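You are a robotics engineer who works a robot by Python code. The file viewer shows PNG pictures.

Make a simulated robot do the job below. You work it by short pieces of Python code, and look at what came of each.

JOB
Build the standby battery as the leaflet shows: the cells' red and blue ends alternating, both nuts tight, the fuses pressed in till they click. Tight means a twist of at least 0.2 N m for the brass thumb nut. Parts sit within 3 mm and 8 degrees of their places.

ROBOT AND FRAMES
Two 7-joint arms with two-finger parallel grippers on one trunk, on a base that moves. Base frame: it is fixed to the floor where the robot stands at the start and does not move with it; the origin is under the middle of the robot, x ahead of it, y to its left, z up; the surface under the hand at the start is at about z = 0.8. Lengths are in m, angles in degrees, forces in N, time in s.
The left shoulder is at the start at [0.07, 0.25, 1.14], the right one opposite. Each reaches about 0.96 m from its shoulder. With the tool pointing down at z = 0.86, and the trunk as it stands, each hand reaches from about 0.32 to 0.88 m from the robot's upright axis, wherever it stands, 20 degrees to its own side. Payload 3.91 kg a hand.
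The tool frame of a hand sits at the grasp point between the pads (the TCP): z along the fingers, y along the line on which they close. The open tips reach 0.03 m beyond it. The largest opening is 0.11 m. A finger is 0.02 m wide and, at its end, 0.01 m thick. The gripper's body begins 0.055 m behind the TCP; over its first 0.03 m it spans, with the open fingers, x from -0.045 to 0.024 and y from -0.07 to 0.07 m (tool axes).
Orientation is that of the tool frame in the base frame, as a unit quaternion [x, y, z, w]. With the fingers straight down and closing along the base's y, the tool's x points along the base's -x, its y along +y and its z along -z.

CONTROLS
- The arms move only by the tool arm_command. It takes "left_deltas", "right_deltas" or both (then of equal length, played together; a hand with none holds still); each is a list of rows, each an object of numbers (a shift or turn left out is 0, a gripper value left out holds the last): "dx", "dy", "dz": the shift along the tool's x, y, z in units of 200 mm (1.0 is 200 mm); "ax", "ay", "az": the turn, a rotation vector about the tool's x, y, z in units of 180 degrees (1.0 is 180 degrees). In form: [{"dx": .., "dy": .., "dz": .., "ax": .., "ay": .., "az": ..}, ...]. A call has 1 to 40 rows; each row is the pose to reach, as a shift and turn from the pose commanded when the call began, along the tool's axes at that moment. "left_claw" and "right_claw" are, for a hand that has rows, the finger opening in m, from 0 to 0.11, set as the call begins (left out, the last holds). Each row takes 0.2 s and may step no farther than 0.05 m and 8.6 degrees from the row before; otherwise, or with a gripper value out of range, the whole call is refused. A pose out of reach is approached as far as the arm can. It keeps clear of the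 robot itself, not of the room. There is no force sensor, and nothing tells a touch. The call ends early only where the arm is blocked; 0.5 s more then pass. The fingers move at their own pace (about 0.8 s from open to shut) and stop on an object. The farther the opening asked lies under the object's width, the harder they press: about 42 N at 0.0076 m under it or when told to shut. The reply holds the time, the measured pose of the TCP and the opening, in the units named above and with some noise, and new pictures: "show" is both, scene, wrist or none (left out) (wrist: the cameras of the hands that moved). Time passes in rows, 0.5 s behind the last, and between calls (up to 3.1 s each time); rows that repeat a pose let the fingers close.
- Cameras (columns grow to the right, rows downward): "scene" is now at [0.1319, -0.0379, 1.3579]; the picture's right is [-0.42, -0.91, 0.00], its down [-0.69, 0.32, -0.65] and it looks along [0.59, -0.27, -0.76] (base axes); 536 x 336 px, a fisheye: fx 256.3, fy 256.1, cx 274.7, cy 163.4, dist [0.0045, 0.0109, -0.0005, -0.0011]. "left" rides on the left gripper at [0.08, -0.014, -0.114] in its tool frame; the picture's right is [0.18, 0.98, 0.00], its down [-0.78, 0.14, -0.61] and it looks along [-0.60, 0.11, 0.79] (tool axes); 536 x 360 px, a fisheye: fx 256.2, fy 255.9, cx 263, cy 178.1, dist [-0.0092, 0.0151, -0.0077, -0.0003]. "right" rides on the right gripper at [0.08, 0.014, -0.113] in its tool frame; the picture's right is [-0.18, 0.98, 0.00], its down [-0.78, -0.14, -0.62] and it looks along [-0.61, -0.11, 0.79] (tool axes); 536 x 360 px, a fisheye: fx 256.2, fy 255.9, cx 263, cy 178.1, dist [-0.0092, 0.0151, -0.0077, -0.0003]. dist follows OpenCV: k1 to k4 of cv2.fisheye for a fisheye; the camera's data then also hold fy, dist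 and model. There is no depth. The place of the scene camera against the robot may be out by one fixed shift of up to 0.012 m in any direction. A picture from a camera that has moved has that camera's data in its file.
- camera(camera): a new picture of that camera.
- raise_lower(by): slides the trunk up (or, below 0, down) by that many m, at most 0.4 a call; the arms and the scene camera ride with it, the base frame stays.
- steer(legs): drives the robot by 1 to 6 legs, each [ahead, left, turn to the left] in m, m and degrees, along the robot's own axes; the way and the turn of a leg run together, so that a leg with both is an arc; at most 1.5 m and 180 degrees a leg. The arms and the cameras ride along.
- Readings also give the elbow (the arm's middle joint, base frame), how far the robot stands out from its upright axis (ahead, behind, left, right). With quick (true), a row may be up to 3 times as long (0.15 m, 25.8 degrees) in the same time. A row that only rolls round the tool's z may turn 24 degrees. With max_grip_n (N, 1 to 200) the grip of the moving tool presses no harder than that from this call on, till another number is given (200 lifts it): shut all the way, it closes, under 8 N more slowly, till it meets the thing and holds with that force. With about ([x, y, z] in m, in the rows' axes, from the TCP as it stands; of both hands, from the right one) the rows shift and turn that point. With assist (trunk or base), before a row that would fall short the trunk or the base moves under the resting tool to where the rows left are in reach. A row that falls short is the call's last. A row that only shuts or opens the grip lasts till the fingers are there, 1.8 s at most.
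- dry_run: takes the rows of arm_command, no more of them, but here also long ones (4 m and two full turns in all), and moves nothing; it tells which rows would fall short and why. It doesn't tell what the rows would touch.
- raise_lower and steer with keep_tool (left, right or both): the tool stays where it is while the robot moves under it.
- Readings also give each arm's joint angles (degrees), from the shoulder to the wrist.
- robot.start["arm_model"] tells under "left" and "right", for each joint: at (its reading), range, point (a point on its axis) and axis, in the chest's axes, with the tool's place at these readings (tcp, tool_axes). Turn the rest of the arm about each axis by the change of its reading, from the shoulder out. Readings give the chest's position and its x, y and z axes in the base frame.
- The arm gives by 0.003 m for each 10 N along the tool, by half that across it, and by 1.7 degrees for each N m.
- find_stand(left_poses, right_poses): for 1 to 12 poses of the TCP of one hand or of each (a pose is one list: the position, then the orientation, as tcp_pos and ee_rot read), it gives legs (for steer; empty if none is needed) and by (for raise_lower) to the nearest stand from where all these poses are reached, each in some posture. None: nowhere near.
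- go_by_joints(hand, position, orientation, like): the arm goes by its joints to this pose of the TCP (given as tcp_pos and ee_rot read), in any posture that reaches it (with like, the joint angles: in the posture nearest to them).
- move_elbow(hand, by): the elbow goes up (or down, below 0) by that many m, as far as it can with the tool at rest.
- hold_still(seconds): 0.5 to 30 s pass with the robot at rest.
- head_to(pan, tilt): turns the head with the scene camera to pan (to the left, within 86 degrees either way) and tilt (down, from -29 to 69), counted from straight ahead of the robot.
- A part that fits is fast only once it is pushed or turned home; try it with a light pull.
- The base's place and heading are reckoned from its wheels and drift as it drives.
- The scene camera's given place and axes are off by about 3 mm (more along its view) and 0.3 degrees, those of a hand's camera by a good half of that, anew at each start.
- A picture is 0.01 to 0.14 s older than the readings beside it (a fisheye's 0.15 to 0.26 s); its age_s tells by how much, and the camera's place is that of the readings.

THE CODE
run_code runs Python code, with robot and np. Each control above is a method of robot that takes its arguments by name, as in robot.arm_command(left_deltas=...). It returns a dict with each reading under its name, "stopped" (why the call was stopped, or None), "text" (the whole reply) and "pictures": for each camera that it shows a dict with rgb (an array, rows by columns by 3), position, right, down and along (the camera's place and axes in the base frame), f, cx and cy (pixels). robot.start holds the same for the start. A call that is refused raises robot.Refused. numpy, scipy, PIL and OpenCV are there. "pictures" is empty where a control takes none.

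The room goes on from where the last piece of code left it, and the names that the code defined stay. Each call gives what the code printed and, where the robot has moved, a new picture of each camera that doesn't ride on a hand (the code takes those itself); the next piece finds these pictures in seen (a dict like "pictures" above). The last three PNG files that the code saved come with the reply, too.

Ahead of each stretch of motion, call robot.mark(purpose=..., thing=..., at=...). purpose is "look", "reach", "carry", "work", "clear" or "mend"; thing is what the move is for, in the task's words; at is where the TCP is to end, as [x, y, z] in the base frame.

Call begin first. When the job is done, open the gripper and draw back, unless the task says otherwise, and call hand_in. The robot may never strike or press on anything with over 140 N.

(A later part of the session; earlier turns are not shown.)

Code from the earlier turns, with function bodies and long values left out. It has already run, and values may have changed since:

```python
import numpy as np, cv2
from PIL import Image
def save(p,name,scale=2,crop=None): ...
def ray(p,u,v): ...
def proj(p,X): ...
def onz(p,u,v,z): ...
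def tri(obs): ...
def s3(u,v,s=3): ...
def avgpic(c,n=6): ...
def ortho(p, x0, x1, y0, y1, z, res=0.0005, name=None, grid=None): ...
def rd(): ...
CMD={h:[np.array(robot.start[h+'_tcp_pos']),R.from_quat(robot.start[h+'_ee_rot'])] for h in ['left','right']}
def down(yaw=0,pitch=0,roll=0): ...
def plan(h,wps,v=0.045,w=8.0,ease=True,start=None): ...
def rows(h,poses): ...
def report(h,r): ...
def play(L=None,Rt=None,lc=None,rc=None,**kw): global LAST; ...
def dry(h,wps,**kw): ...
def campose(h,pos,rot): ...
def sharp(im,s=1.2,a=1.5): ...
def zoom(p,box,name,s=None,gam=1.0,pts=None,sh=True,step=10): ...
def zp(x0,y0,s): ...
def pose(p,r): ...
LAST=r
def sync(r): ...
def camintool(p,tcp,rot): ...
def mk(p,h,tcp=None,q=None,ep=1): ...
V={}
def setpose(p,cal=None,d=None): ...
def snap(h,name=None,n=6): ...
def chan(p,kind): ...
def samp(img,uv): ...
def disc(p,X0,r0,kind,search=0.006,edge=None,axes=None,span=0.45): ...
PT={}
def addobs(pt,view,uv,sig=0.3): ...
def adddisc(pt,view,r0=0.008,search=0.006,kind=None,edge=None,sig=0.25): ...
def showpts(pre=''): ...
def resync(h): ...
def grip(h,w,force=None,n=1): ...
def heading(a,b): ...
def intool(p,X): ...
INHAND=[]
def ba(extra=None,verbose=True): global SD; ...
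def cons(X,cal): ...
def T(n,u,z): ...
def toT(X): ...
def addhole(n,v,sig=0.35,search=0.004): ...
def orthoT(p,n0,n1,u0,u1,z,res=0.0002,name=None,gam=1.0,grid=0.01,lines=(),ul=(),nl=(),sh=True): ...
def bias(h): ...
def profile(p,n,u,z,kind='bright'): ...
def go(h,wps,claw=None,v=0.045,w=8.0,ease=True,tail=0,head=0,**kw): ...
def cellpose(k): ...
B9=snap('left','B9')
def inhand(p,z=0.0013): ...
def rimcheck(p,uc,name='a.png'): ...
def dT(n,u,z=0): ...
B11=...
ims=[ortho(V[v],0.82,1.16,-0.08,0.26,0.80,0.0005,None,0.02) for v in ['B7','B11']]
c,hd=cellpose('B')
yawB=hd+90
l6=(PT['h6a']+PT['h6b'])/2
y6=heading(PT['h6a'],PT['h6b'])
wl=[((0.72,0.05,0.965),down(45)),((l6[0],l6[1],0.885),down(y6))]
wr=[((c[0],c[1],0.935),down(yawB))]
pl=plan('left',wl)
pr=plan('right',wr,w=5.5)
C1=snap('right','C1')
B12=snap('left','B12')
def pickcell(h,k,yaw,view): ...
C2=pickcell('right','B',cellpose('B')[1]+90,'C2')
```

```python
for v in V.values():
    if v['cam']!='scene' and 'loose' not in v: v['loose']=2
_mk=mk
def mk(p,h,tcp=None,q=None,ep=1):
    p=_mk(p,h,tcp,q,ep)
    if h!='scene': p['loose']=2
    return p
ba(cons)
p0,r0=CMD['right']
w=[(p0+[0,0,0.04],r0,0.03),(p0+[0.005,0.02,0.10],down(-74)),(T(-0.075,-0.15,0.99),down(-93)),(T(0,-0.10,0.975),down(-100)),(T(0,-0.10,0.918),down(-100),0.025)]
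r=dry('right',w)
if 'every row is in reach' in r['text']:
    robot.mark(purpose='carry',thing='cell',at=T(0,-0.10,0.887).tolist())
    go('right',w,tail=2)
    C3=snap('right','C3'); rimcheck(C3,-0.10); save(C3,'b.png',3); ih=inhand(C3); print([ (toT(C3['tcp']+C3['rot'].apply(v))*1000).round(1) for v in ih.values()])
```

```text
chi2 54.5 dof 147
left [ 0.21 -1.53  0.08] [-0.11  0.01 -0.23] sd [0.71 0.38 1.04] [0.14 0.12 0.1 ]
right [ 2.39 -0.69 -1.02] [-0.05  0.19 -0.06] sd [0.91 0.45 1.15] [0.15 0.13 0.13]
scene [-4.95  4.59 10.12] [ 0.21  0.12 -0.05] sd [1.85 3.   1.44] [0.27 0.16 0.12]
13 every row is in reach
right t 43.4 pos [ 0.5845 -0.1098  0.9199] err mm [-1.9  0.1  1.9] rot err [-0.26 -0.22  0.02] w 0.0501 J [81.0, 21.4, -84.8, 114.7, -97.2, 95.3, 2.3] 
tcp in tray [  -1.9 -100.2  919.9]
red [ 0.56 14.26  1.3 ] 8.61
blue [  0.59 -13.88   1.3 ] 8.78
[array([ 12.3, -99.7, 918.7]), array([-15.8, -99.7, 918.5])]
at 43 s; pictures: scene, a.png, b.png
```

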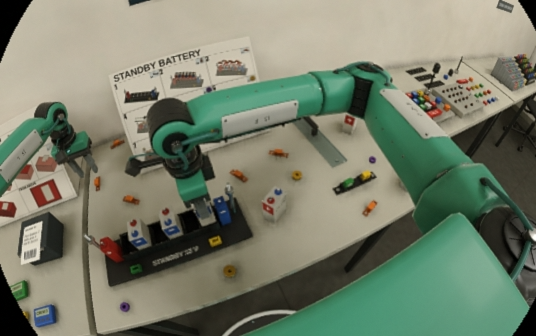

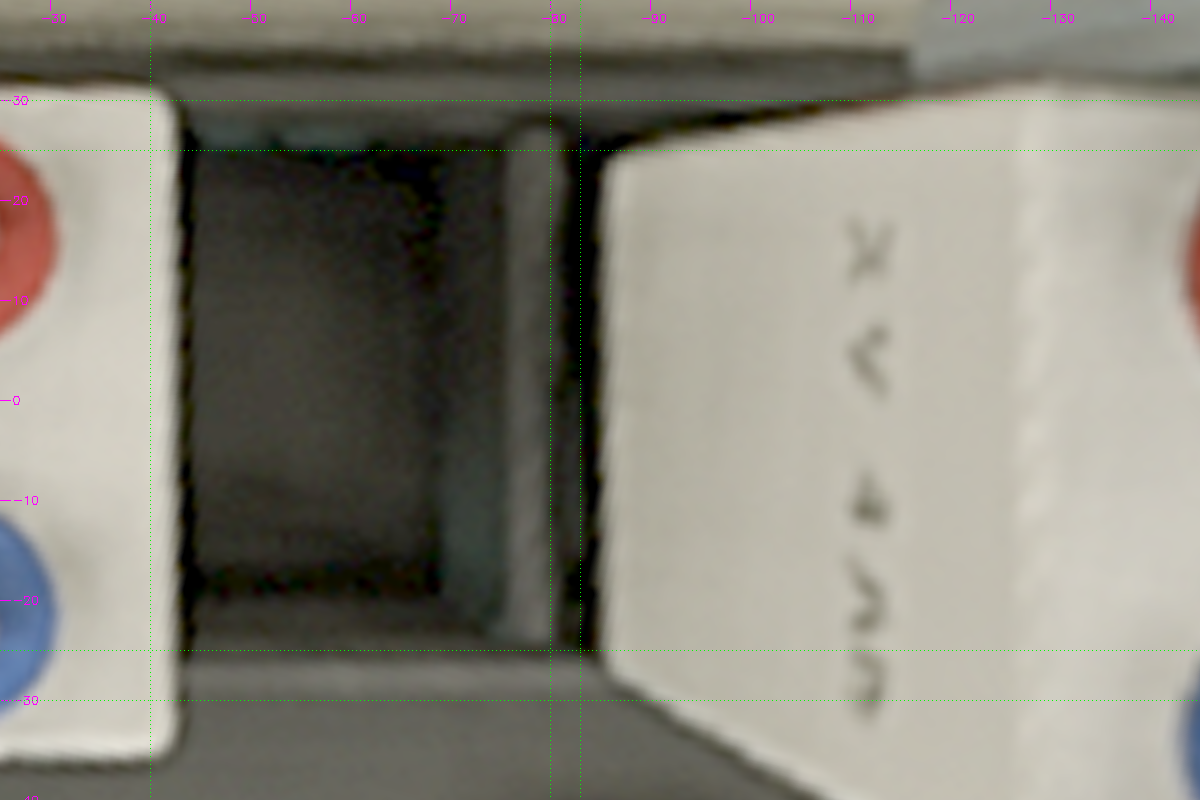

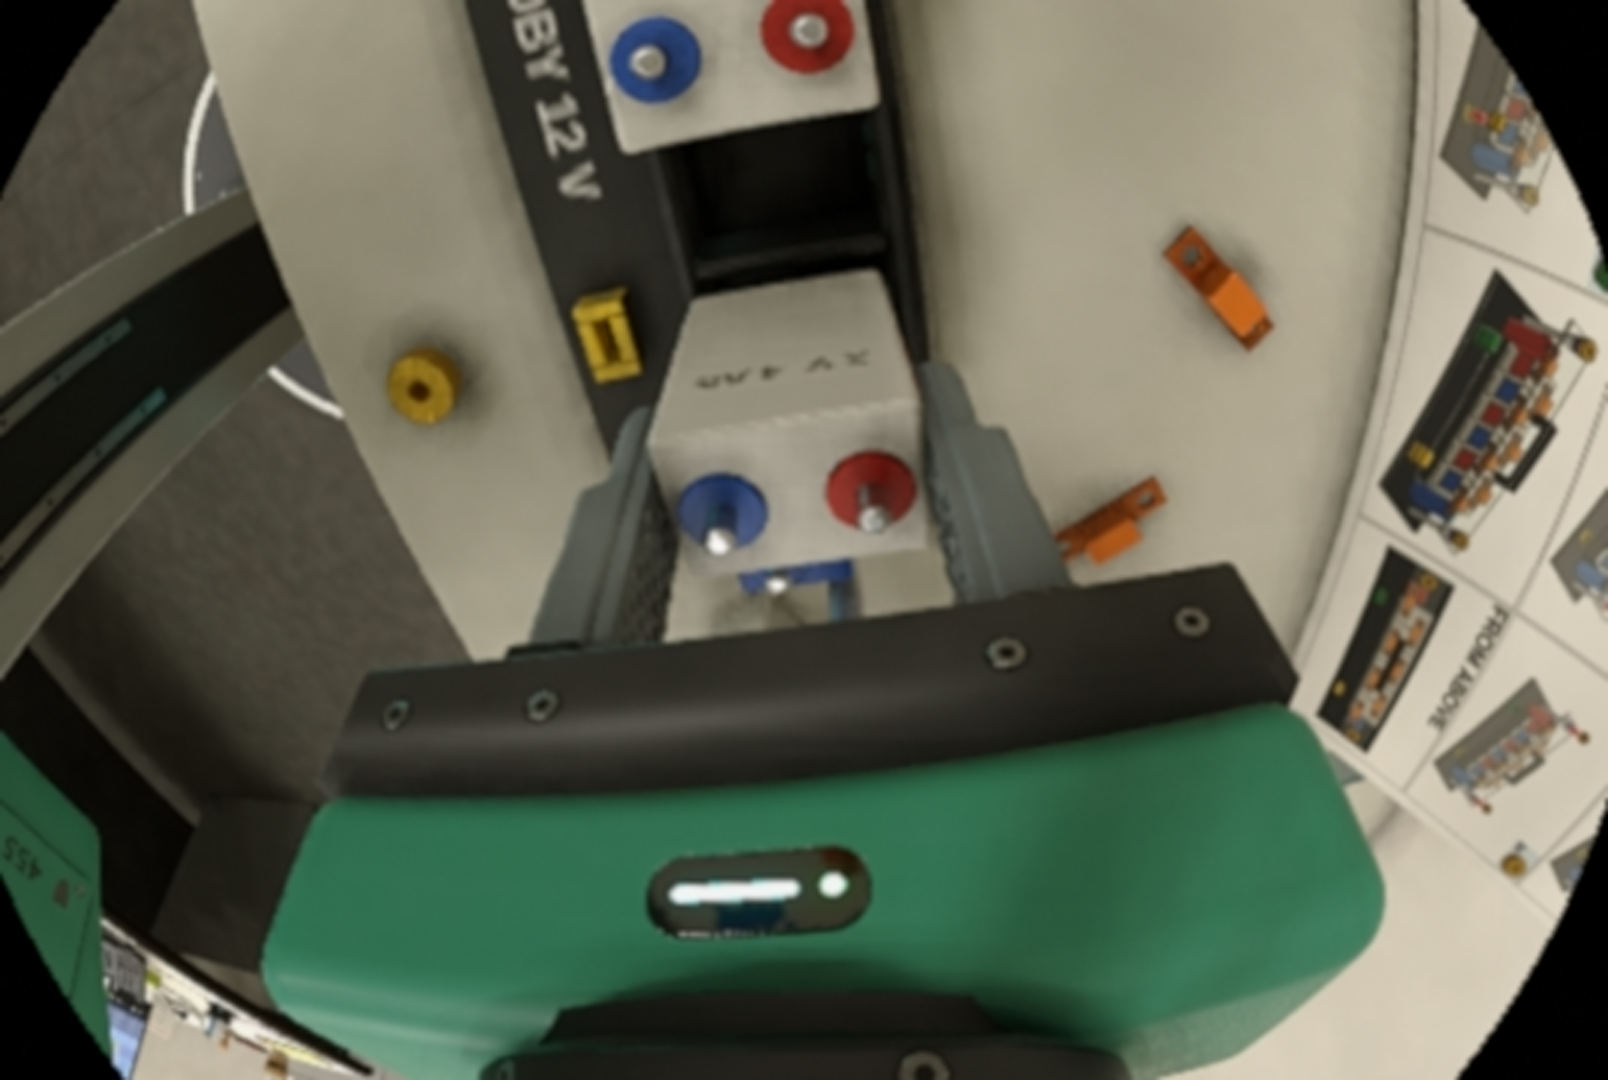

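```python
for k in ['P4_red','P4_blue']: print(toT(adddisc(k,'C3'))*1000)
addhole('h2a','C3'); addhole('h3b','C3',0.5)
p0,r0=CMD['right']
d=dT(0.0022,0.0010)
go('right',[(p0+d+[0,0,-0.003],r0,0.004),(p0+d+[0,0,-0.012],r0,0.007),(p0+d+[0,0,-0.033],r0,0.012)])
print(toT(LAST['right_tcp_pos']))
```

```text
P4_red C3 [ 0.6152 -0.0327  0.8871] r 8.31 e 0.07
[ 14.89783218 -19.01461302 887.09464243]
P4_blue C3 [ 0.5875 -0.0279  0.8862] r 8.42 e 0.06
[-13.24328579 -19.05803341 886.15118396]
h2a C3 [ 0.7193 -0.1379  0.8002] [ 0.7174 -0.1373  0.8002] 3.46 0.04
h3b C3 [ 0.6909 -0.2367  0.8002] [ 0.6894 -0.2367  0.8002] 3.18 0.13
right t 44.8 pos [ 0.5871 -0.1088  0.8886] err mm [-1.7  0.5  3.6] rot err [ 0.24 -0.1   0.18] w 0.0501 J [78.4, 21.5, -86.9, 113.5, -100.7, 92.9, 1.0] 
[ 4.60485283e-04 -9.88032757e-02  8.88600000e-01]
at 45 s; pictures: scene
```

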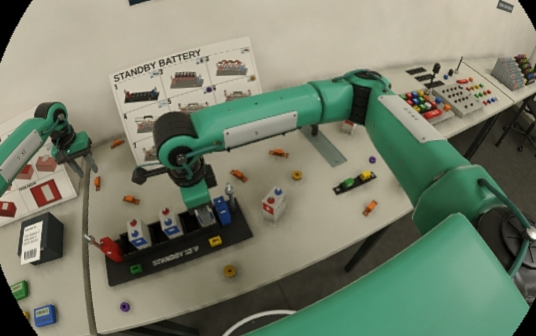

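```python
p0,r0=CMD['right']
c,hd=cellpose('A'); yaw=hd-90
robot.mark(purpose='clear',thing='cell',at=(p0+[0,0,0.08]).tolist())
go('right',[(p0+[0,0,0.08],r0)],claw=0.072,head=1,tail=1)
C4=snap('right','C4'); save(C4,'a.png',3)
PT['P6_red']=T(0.014,-0.10,0.8855); PT['P6_blue']=T(-0.014,-0.10,0.8855)
for k in ['P4_red','P4_blue']: PT[k][2]=0.8855
for k in ['P4_red','P4_blue','P6_red','P6_blue']: print((toT(adddisc(k,'C4'))*1000).round(1))
robot.mark(purpose='reach',thing='cell',at=[c[0],c[1],0.875])
go('right',[(T(-0.04,-0.17,0.985),down(-130)),((c[0],c[1],0.935),down(yaw))],tail=2)
C5=snap('right','C5'); save(C5,'b.png',3)
for k in ['A_red','A_blue']: print(PT[k]); adddisc(k,'C5')
```

```text
right t 46.5 pos [ 0.5866 -0.1091  0.9666] err mm [-2.2  0.2  1.6] rot err [-0.31  0.19  0.18] w 0.0717 J [84.6, 20.8, -81.1, 114.1, -91.9, 98.6, 2.4] 
P4_red C4 [ 0.6148 -0.0323  0.8855] r 8.30 e 0.06
[ 14.4 -18.7 885.5]
P4_blue C4 [ 0.5869 -0.0274  0.8855] r 8.38 e 0.04
[-13.9 -18.7 885.5]
P6_red C4 [ 0.6018 -0.1122  0.8855] r 8.46 e 0.12
[ 15.5 -99.6 885.5]
P6_blue C4 [ 0.5739 -0.1074  0.8855] r 8.54 e 0.15
[-12.8 -99.7 885.5]
right t 49.7 pos [ 0.5223 -0.2554  0.9354] err mm [-0.4  0.   0.4] rot err [0.19 0.27 0.31] w 0.0717 J [79.2, 46.5, -80.4, 131.2, -94.4, 96.0, 53.2] 
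[ 0.51794188 -0.24225369  0.87381045]
A_red C5 [ 0.5193 -0.242   0.8738] r 8.40 e 0.09
[ 0.52752541 -0.26861943  0.87381515]
A_blue C5 [ 0.5288 -0.2682  0.8738] r 8.41 e 0.07
at 50 s; pictures: scene, a.png, b.png
```

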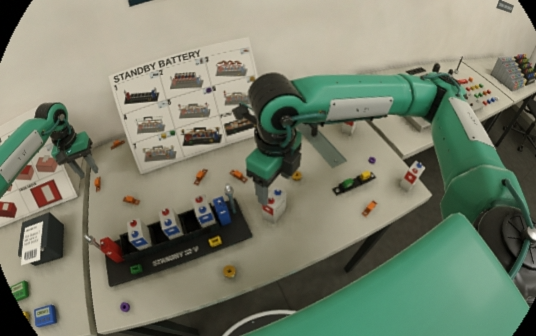

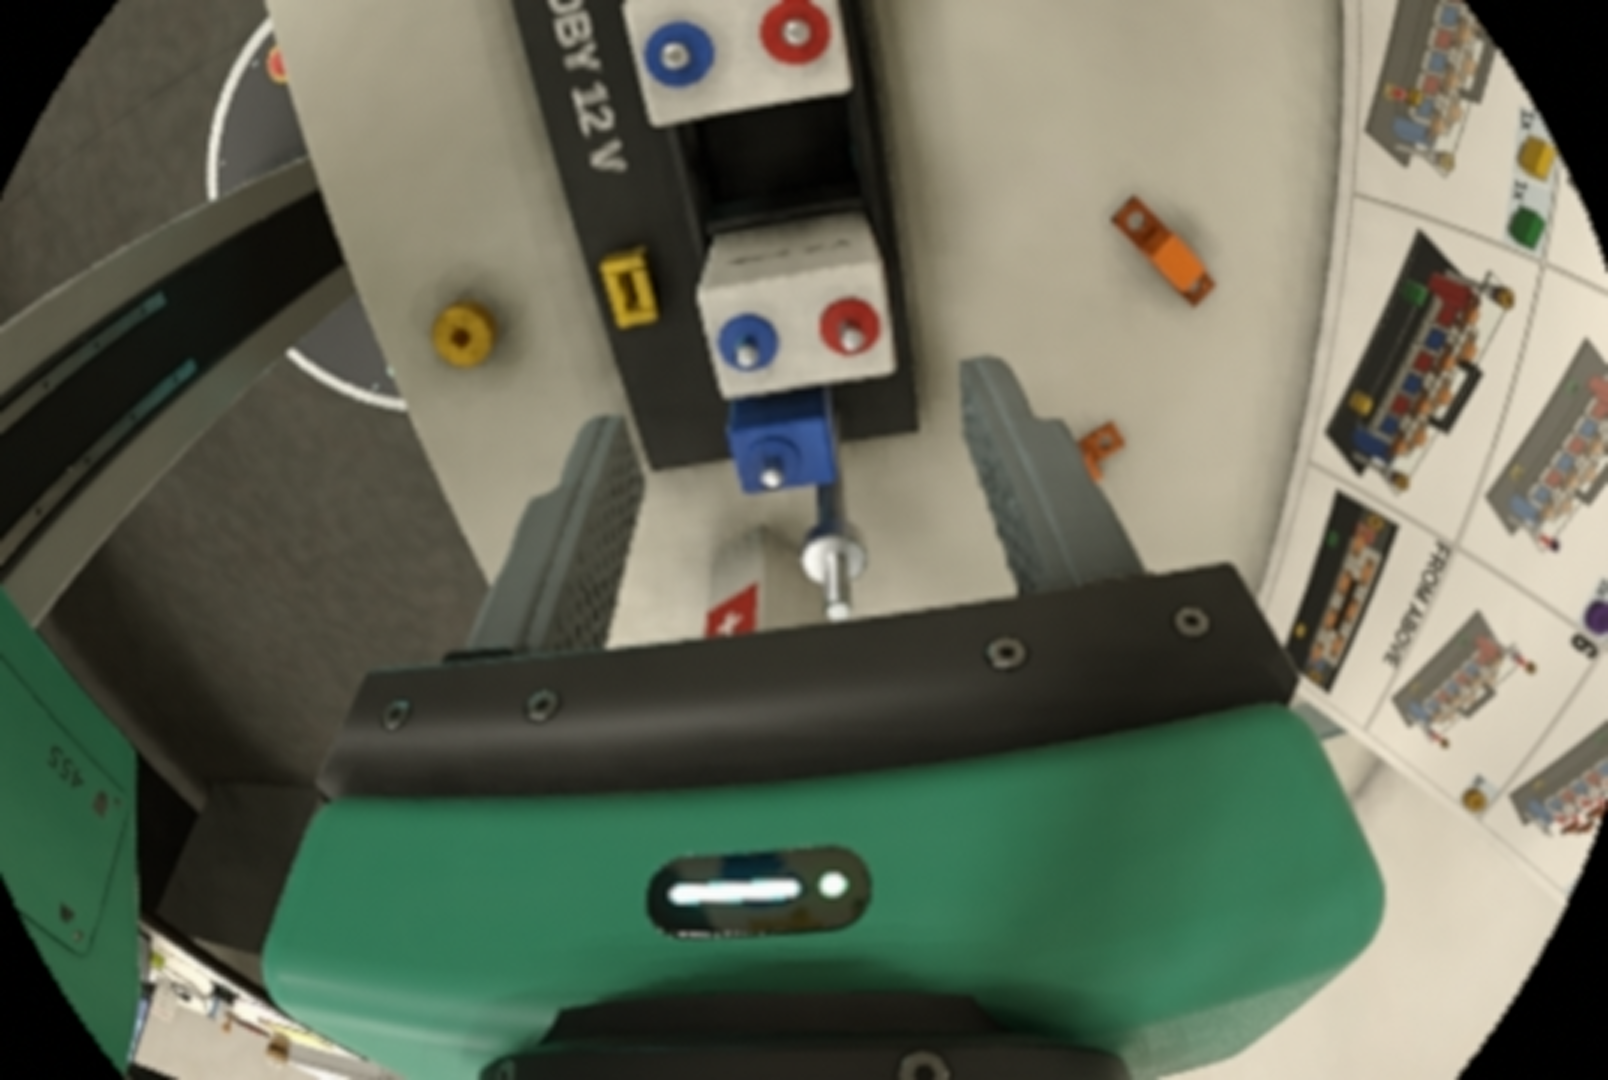

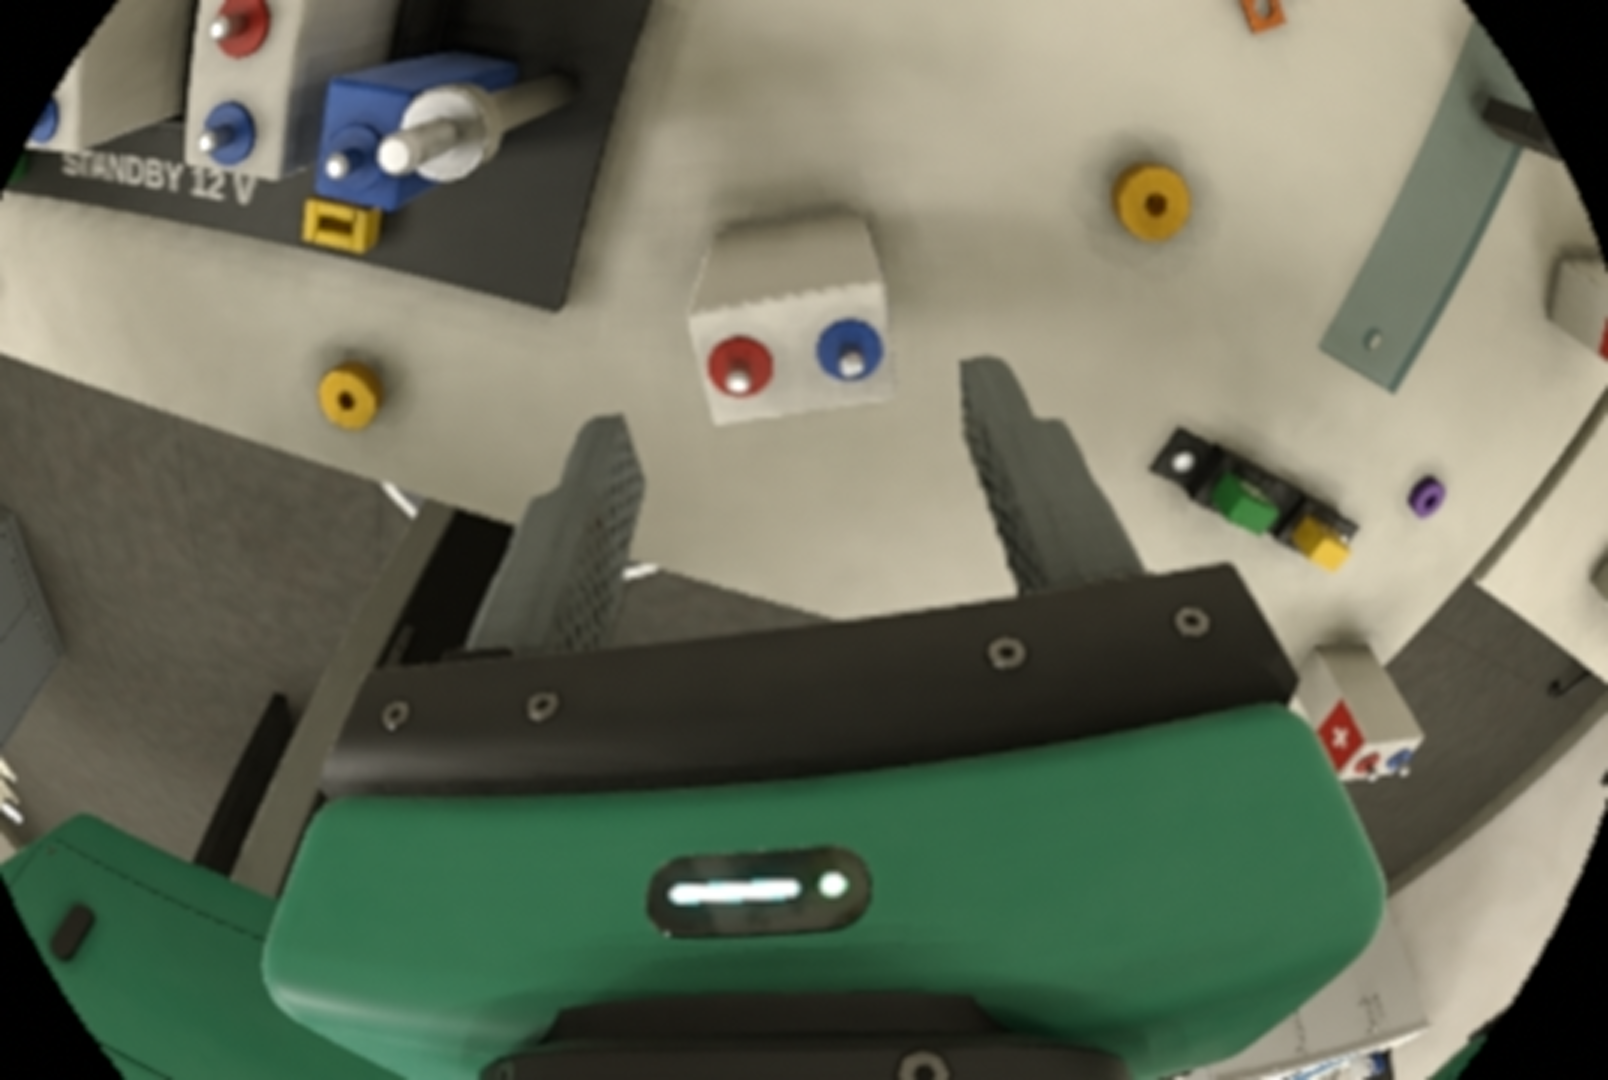

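```python
for k in ['P6_red','P6_blue']: print((toT(adddisc(k,'C5'))*1000).round(1))
_cons=cons
def cons(X,cal):
    o=list(_cons(X,cal)); zs=[X[k][2] for k in X if k[0]=='P' and k[1].isdigit() and k[2]=='_' and k[3:] in('red','blue')]
    o+=list((np.array(zs)-np.mean(zs))/0.0002); return o
ba(cons,False); showpts('P')
C6=pickcell('right','A',cellpose('A')[1]-90,'C6')
ih=inhand(C6)
p0,r0=CMD['right']
w=[(p0+[0,0,0.04],r0,0.03),(p0+[-0.005,0.01,0.11],down(-148)),(T(-0.07,-0.14,1.0),down(-118)),(T(0,-0.0595,0.995),down(-100)),(T(0,-0.0595,0.975),down(-100),0.02),(T(0.001,-0.0595,0.918),down(-100),0.025)]
robot.mark(purpose='carry',thing='cell',at=T(0,-0.06,0.887).tolist())
go('right',w,tail=2)
C7=snap('right','C7'); rimcheck(C7,-0.06,'b.png'); save(C7,'c.png',3); ih=inhand(C7); print([ (toT(C7['tcp']+C7['rot'].apply(v))*1000).round(1) for v in ih.values()])
for k in ['P4_red','P4_blue']: print((toT(PT[k])*1000).round(1),(toT(adddisc(k,'C7'))*1000).round(1))
```

```text
P6_red C5 [ 0.6029 -0.1114  0.8855] r 8.77 e 0.14
[ 16.5 -98.6 885.5]
P6_blue C5 [ 0.5753 -0.1067  0.8855] r 8.57 e 0.15
[-11.5 -98.8 885.5]
P2_blue [0.6001 0.0516 0.8864] [0.8 1.1 1.3]
P2_red [0.6276 0.0467 0.8864] [0.8 1.  1.3]
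P4_blue [ 0.5872 -0.0277  0.8864] [0.4 0.5 1.3]
P4_red [ 0.6148 -0.0325  0.8865] [0.4 0.5 1.3]
P6_blue [ 0.5743 -0.1072  0.8864] [0.4 0.5 1.2]
P6_red [ 0.602  -0.112   0.8864] [0.4 0.5 1.2]
right t 51.0 pos [ 0.5227 -0.2555  0.8753] err mm [-0.5 -0.   0.6] rot err [-0.09 -0.13  0.11] w 0.0717 J [73.2, 46.5, -84.6, 130.0, -103.4, 92.2, 52.2] 
right t 51.9 pos [ 0.5223 -0.255   0.8749] err mm [-0.9  0.5  0.2] rot err [-0.13  0.09  0.24] w 0.0497 J [73.2, 46.4, -84.6, 130.0, -103.3, 92.2, 52.2] 
A_red_h C6 [ 0.5188 -0.2415  0.8736] r 8.69 e 0.11
A_blue_h C6 [ 0.5285 -0.268   0.8736] r 8.62 e 0.12
blue [ 1.33 14.3   1.3 ] 8.63
red [  1.45 -13.87   1.3 ] 8.68
right t 56.0 pos [ 0.593  -0.0696  0.9178] err mm [-1.5  0.6 -0.2] rot err [ 0.    0.   -0.07] w 0.0497 J [84.1, 15.8, -88.3, 110.2, -95.4, 92.0, 3.9] 
tcp in tray [-5.000e-01 -5.920e+01  9.178e+02]
blue [ 1.33 14.32  1.3 ] 8.64
red [  1.43 -13.82   1.3 ] 8.75
[array([ 13.8, -57.9, 916.5]), array([-14.4, -57.7, 916.5])]
P4_red C7 [ 0.6153 -0.0306  0.8865] r 8.33 e 0.06
[ 14.5 -18.9 886.5] [ 14.7 -16.9 886.5]
P4_blue C7 [ 0.5879 -0.0257  0.8864] r 8.38 e 0.09
[-13.6 -18.9 886.4] [-13.2 -16.9 886.4]
at 56 s; pictures: scene, a.png, b.png, c.png
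```

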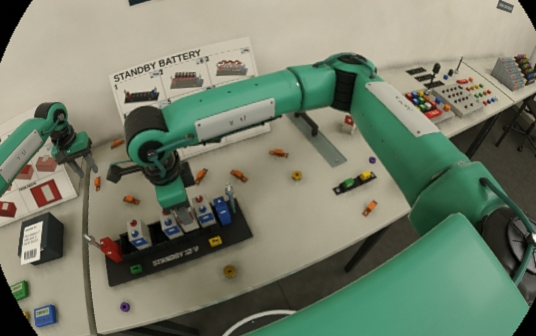

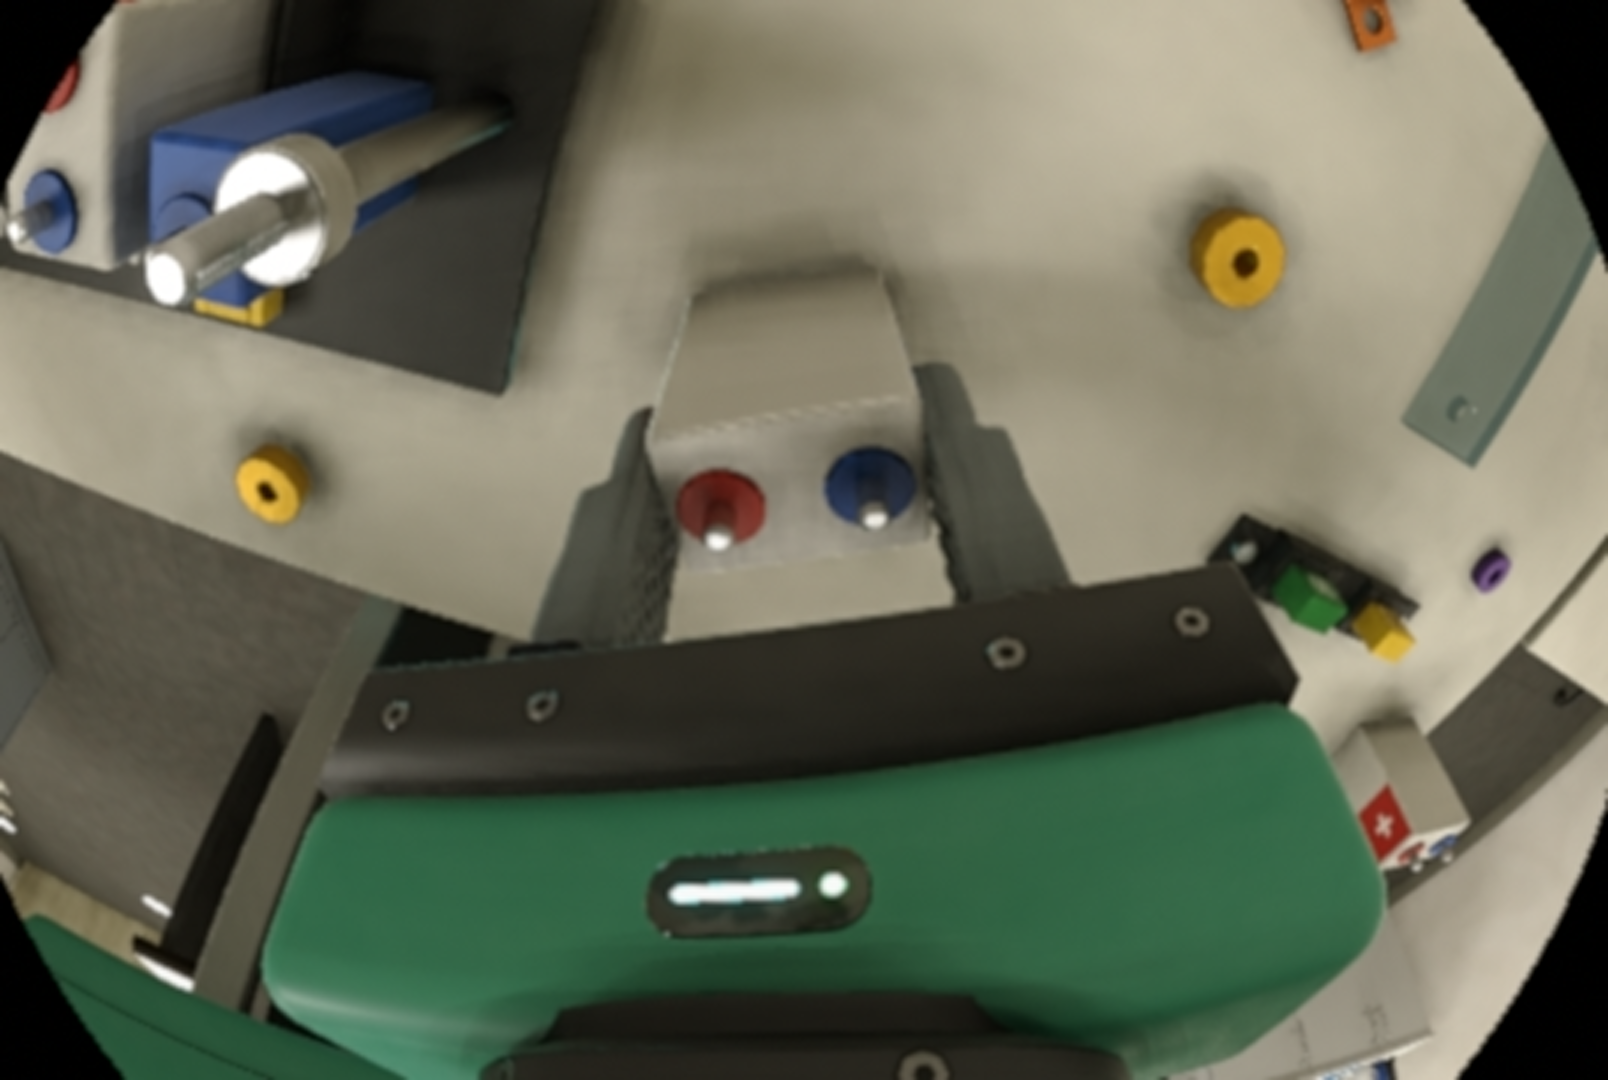

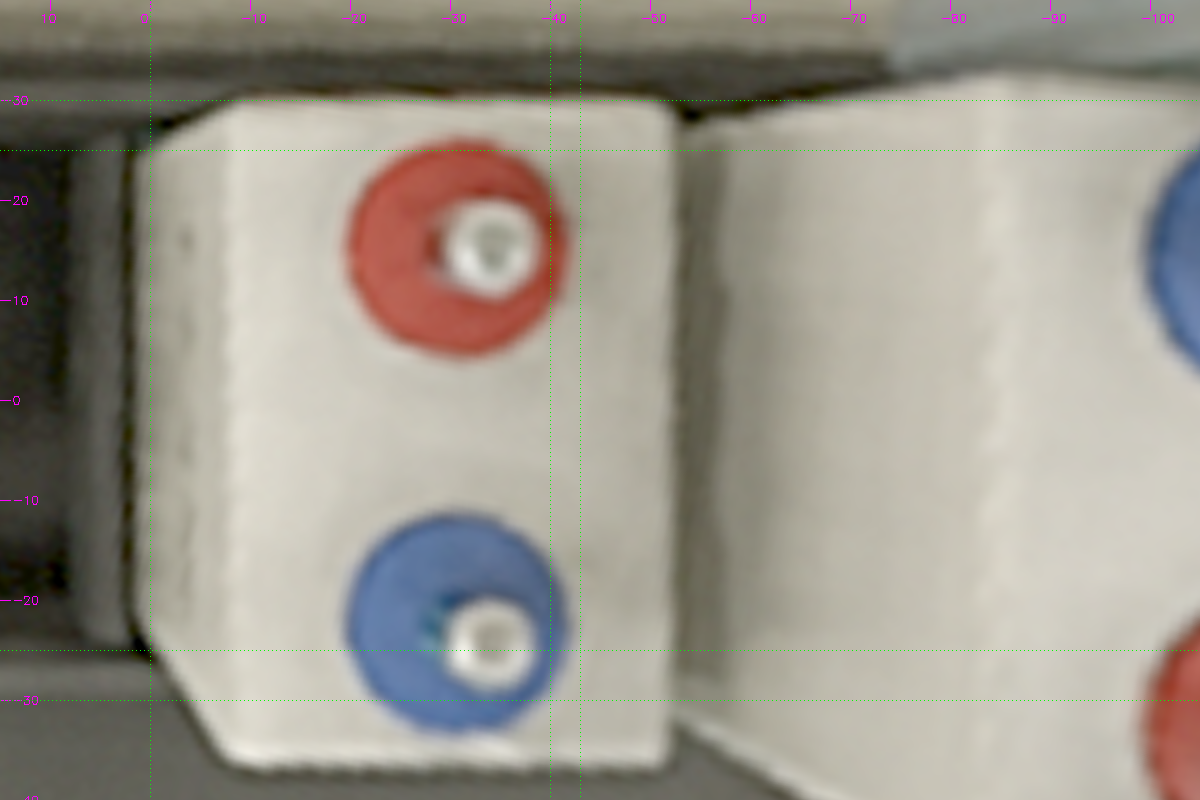

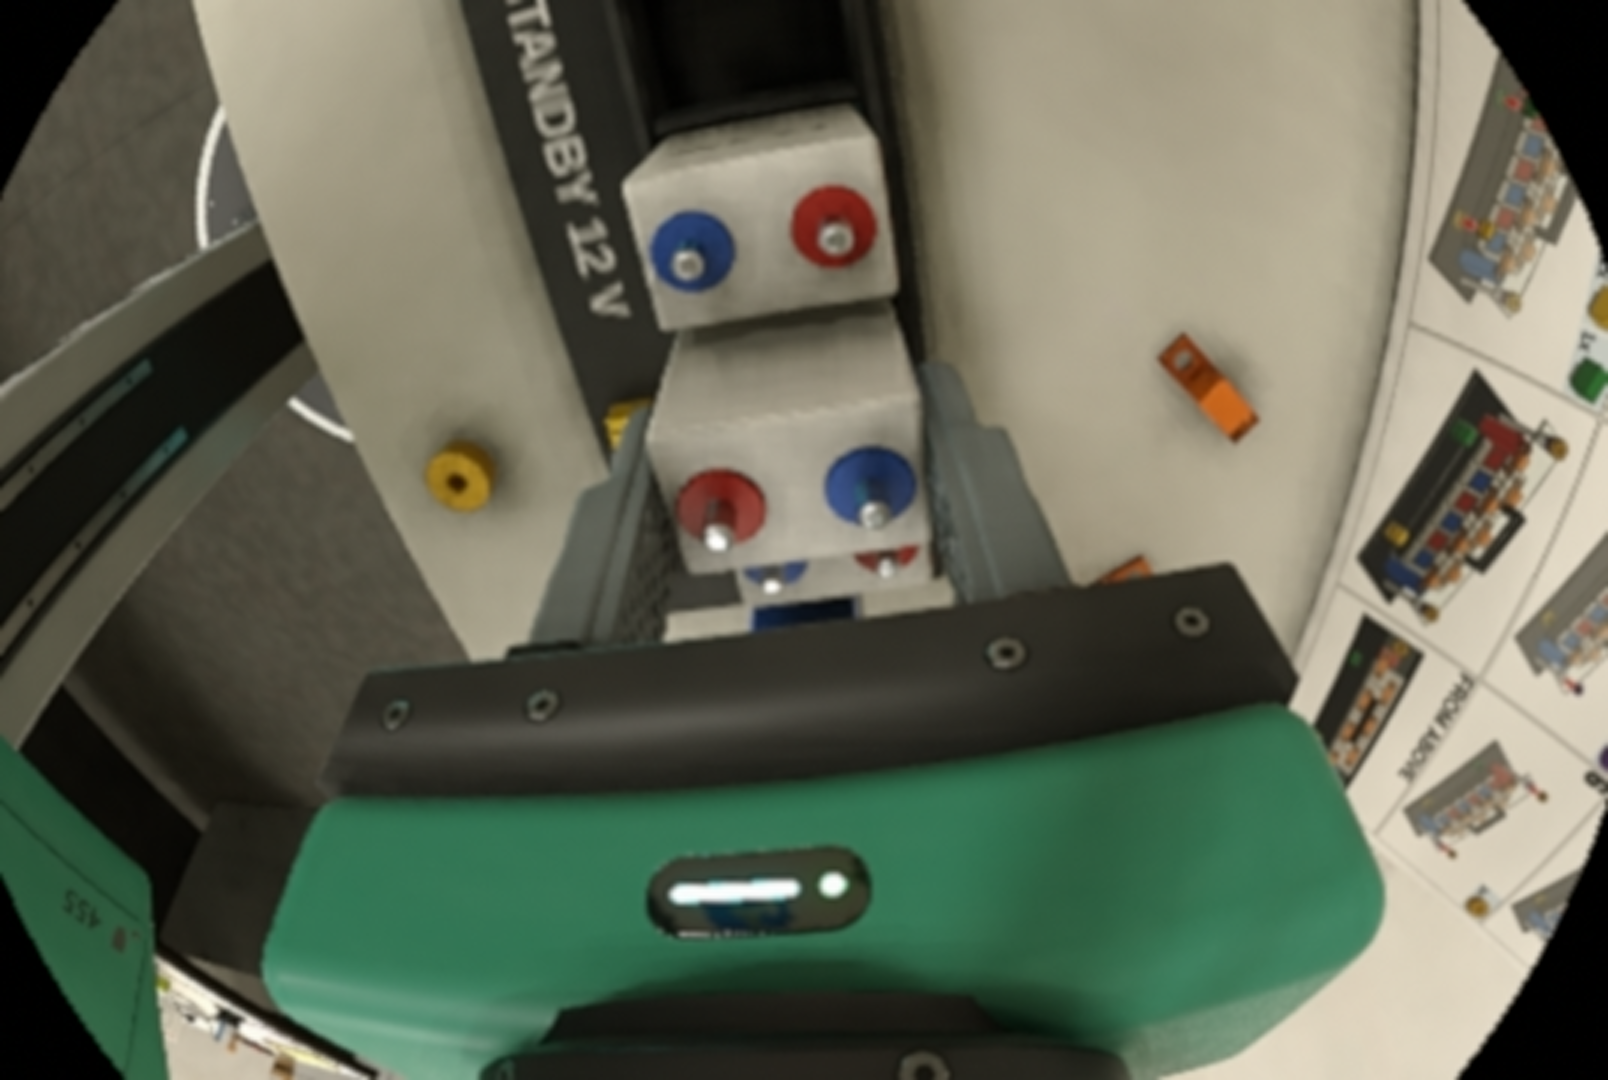

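```python
def seat(h,dn,du,zfin=0.8853):
    p0,r0=CMD[h]; d=dT(dn,du); z=p0[2]
    go(h,[(p0+d+[0,0,-0.003],r0,0.004),(p0+d+[0,0,-0.011],r0,0.007),(p0+d+[0,0,zfin-z],r0,0.012)])
    t=toT(LAST[h+'_tcp_pos']); print((t*1000).round(1)); return t[2]<0.8895
if seat('right',0.0009,0.0004):
    p0,r0=CMD['right']
    c,hd=cellpose('F'); yaw=hd-90
    w=[(p0+[0,0,0.09],r0),(T(0.0,-0.2,0.995),down(-115)),(c+[0,0.08,0.09],down(yaw)),((c[0],c[1],0.935),down(yaw))]
    r=dry('right',w)
    robot.mark(purpose='reach',thing='cell',at=[c[0],c[1],0.875])
    go('right',w,claw=0.072,head=1,tail=2)
    C8=snap('right','C8'); save(C8,'a.png',3)
    for k in ['F_red','F_blue']: print(PT[k]); adddisc(k,'C8')
    S4=snap('scene','S4'); zoom(S4,(80,170,270,300),'b.png')
```

```text
right t 57.4 pos [ 0.5951 -0.0703  0.887 ] err mm [-0.3 -0.4  1.7] rot err [0.09 0.07 0.18] w 0.0497 J [81.7, 15.7, -90.6, 109.5, -98.7, 89.8, 3.4] 
[  1.7 -59.5 887. ]
17 every row is in reach
right t 62.6 pos [ 0.6329 -0.6318  0.9361] err mm [-1.6  1.5  1.1] rot err [-0.2  -0.16  0.32] w 0.0719 J [83.3, 68.4, -82.2, 87.9, -92.8, 91.3, -13.3] 
[ 0.62929064 -0.62024599  0.87361971]
F_red C8 [ 0.6285 -0.6197  0.8736] r 8.44 e 0.16
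[ 0.63977241 -0.64627384  0.87359108]
F_blue C8 [ 0.6391 -0.6456  0.8736] r 8.44 e 0.14
b.png origin 80 170 scale 7
at 63 s; pictures: scene, a.png, b.png
```

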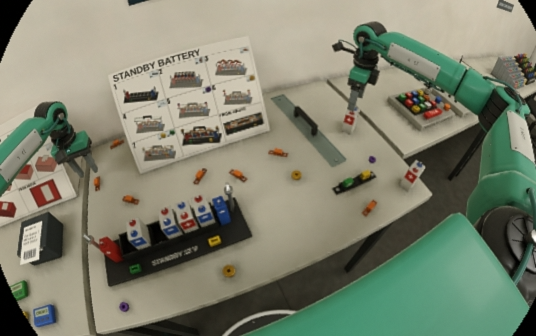

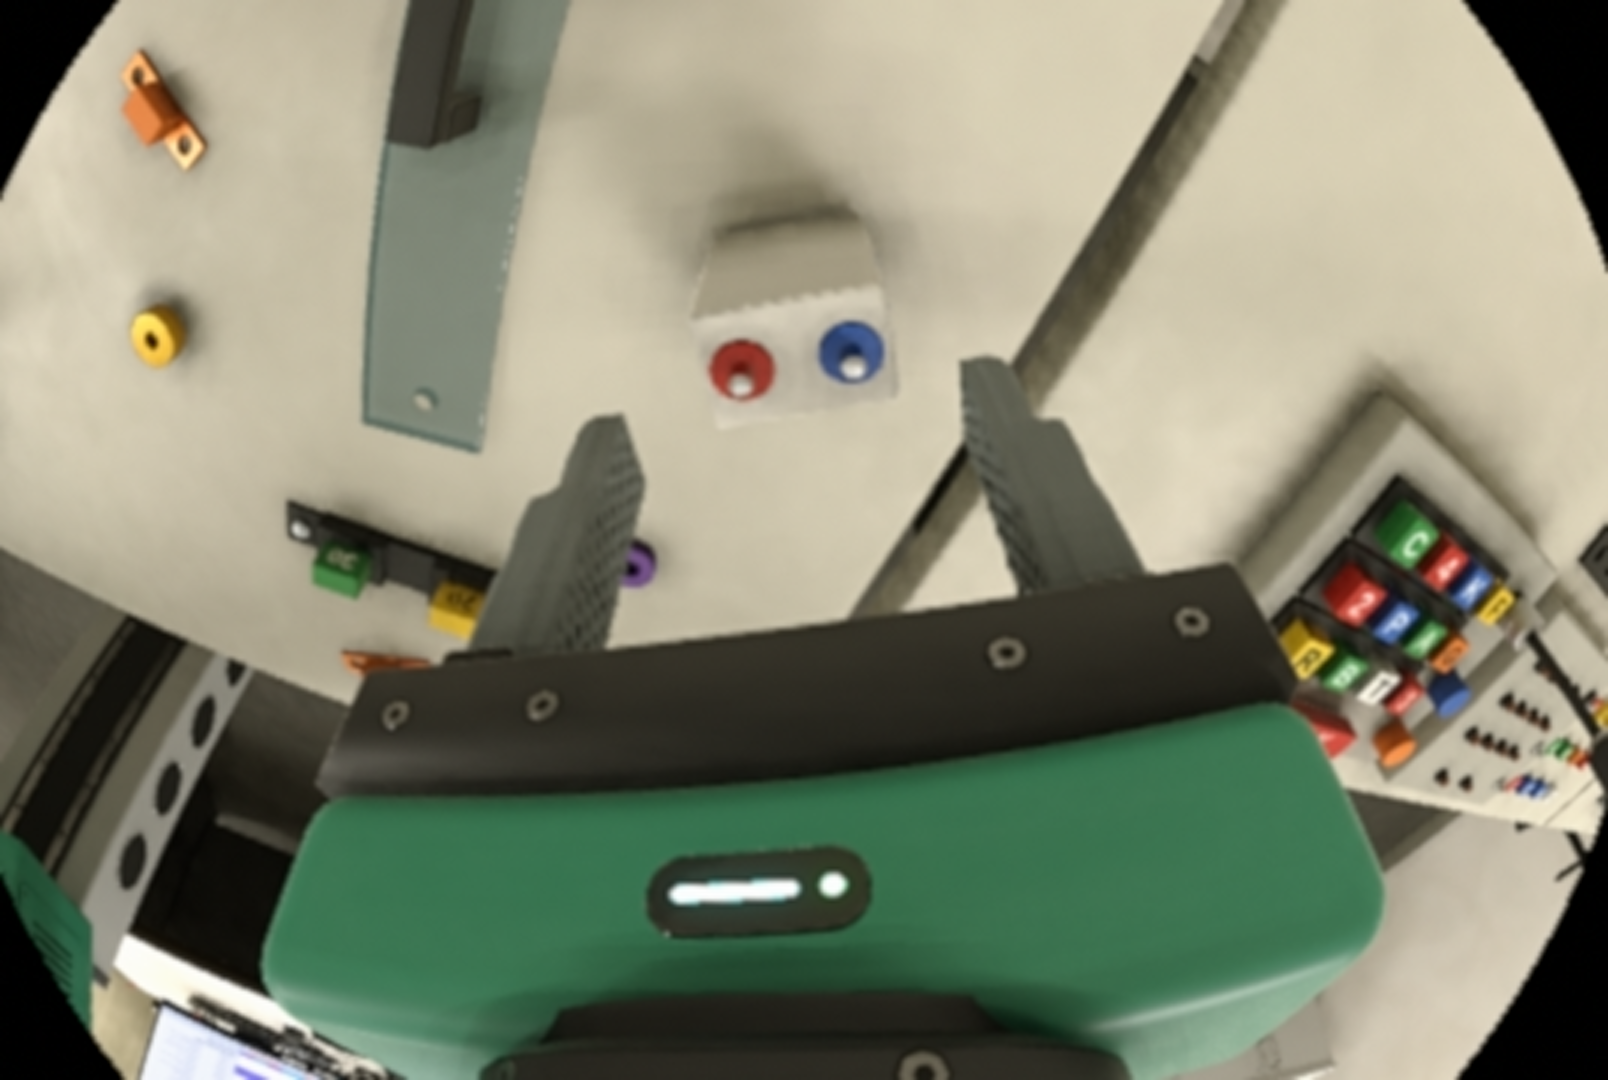

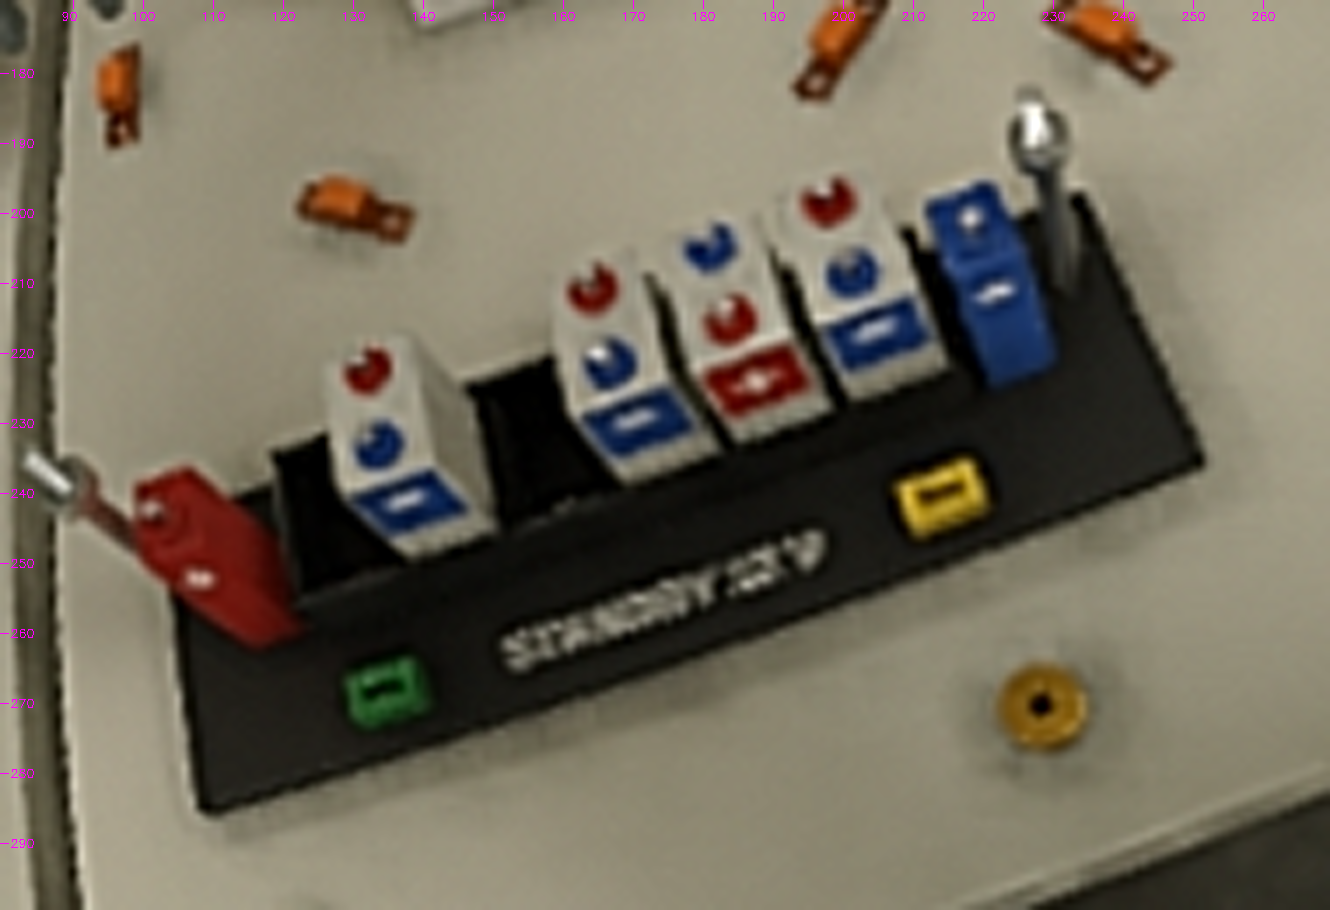

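```python
ba(cons,False)
C9=pickcell('right','F',cellpose('F')[1]-90,'C9')
ih=inhand(C9); ox=np.mean([v[0] for v in ih.values()])
p0,r0=CMD['right']
uc=0.02
w=[(p0+[0,0,0.04],r0,0.03),(p0+[-0.01,0.10,0.11],down(-148)),(T(-0.03,-0.2,1.025),down(-118)),(T(0,uc-0.04,1.01),down(-103)),(T(0.001,uc+0.001-ox,0.995),down(-100)),(T(0.001,uc+0.001-ox,0.975),down(-100),0.02),(T(0.0015,uc+0.001-ox,0.918),down(-100),0.025)]
r=dry('right',w)
robot.mark(purpose='carry',thing='cell',at=T(0,uc,0.887).tolist())
go('right',w,tail=2)
C10=snap('right','C10'); save(C10,'c.png',3); ih=inhand(C10); print([ (toT(C10['tcp']+C10['rot'].apply(v))*1000).round(1) for v in ih.values()])
for k in ['P2_red','P2_blue']: print((toT(PT[k])*1000).round(1),(toT(adddisc(k,'C10'))*1000).round(1))
rimcheck(C10,uc,'b.png')
```

```text
right t 63.7 pos [ 0.633  -0.6336  0.8759] err mm [-1.7 -0.3  1.2] rot err [-0.11 -0.02  0.04] w 0.0719 J [78.1, 67.8, -84.4, 86.6, -94.4, 84.1, -13.7] 
right t 65.4 pos [ 0.6329 -0.6337  0.8758] err mm [-1.8 -0.4  1.1] rot err [ 0.    0.   -0.08] w 0.0498 J [78.0, 67.7, -84.3, 86.4, -94.3, 84.3, -13.8] 
F_red_h C9 [ 0.6277 -0.6207  0.8737] r 8.71 e 0.12
F_blue_h C9 [ 0.6383 -0.647   0.8736] r 8.75 e 0.11
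blue [ 0.58 14.31  1.3 ] 8.7
red [  0.71 -13.82   1.3 ] 8.67
22 every row is in reach
right t 71.0 pos [0.6065 0.0078 0.919 ] err mm [-2.3 -0.6  1. ] rot err [0.1  0.24 0.02] w 0.0498 J [85.5, 4.2, -89.6, 100.2, -94.4, 90.9, 5.8] 
blue [ 0.64 14.23  1.3 ] 8.61
red [  0.65 -13.85   1.3 ] 8.73
[array([ 13.5,  20. , 917.6]), array([-14.5,  20. , 917.8])]
P2_red C10 [0.6278 0.0453 0.8858] r 8.42 e 0.06
[ 13.5  61.7 885.8] [ 13.8  60.  885.8]
P2_blue C10 [0.6001 0.0503 0.8858] r 8.47 e 0.10
[-14.6  61.8 885.8] [-14.3  60.1 885.8]
tcp in tray [-7.00e-01  1.94e+01  9.19e+02]
at 71 s; pictures: scene, a.png, c.png, b.png
```

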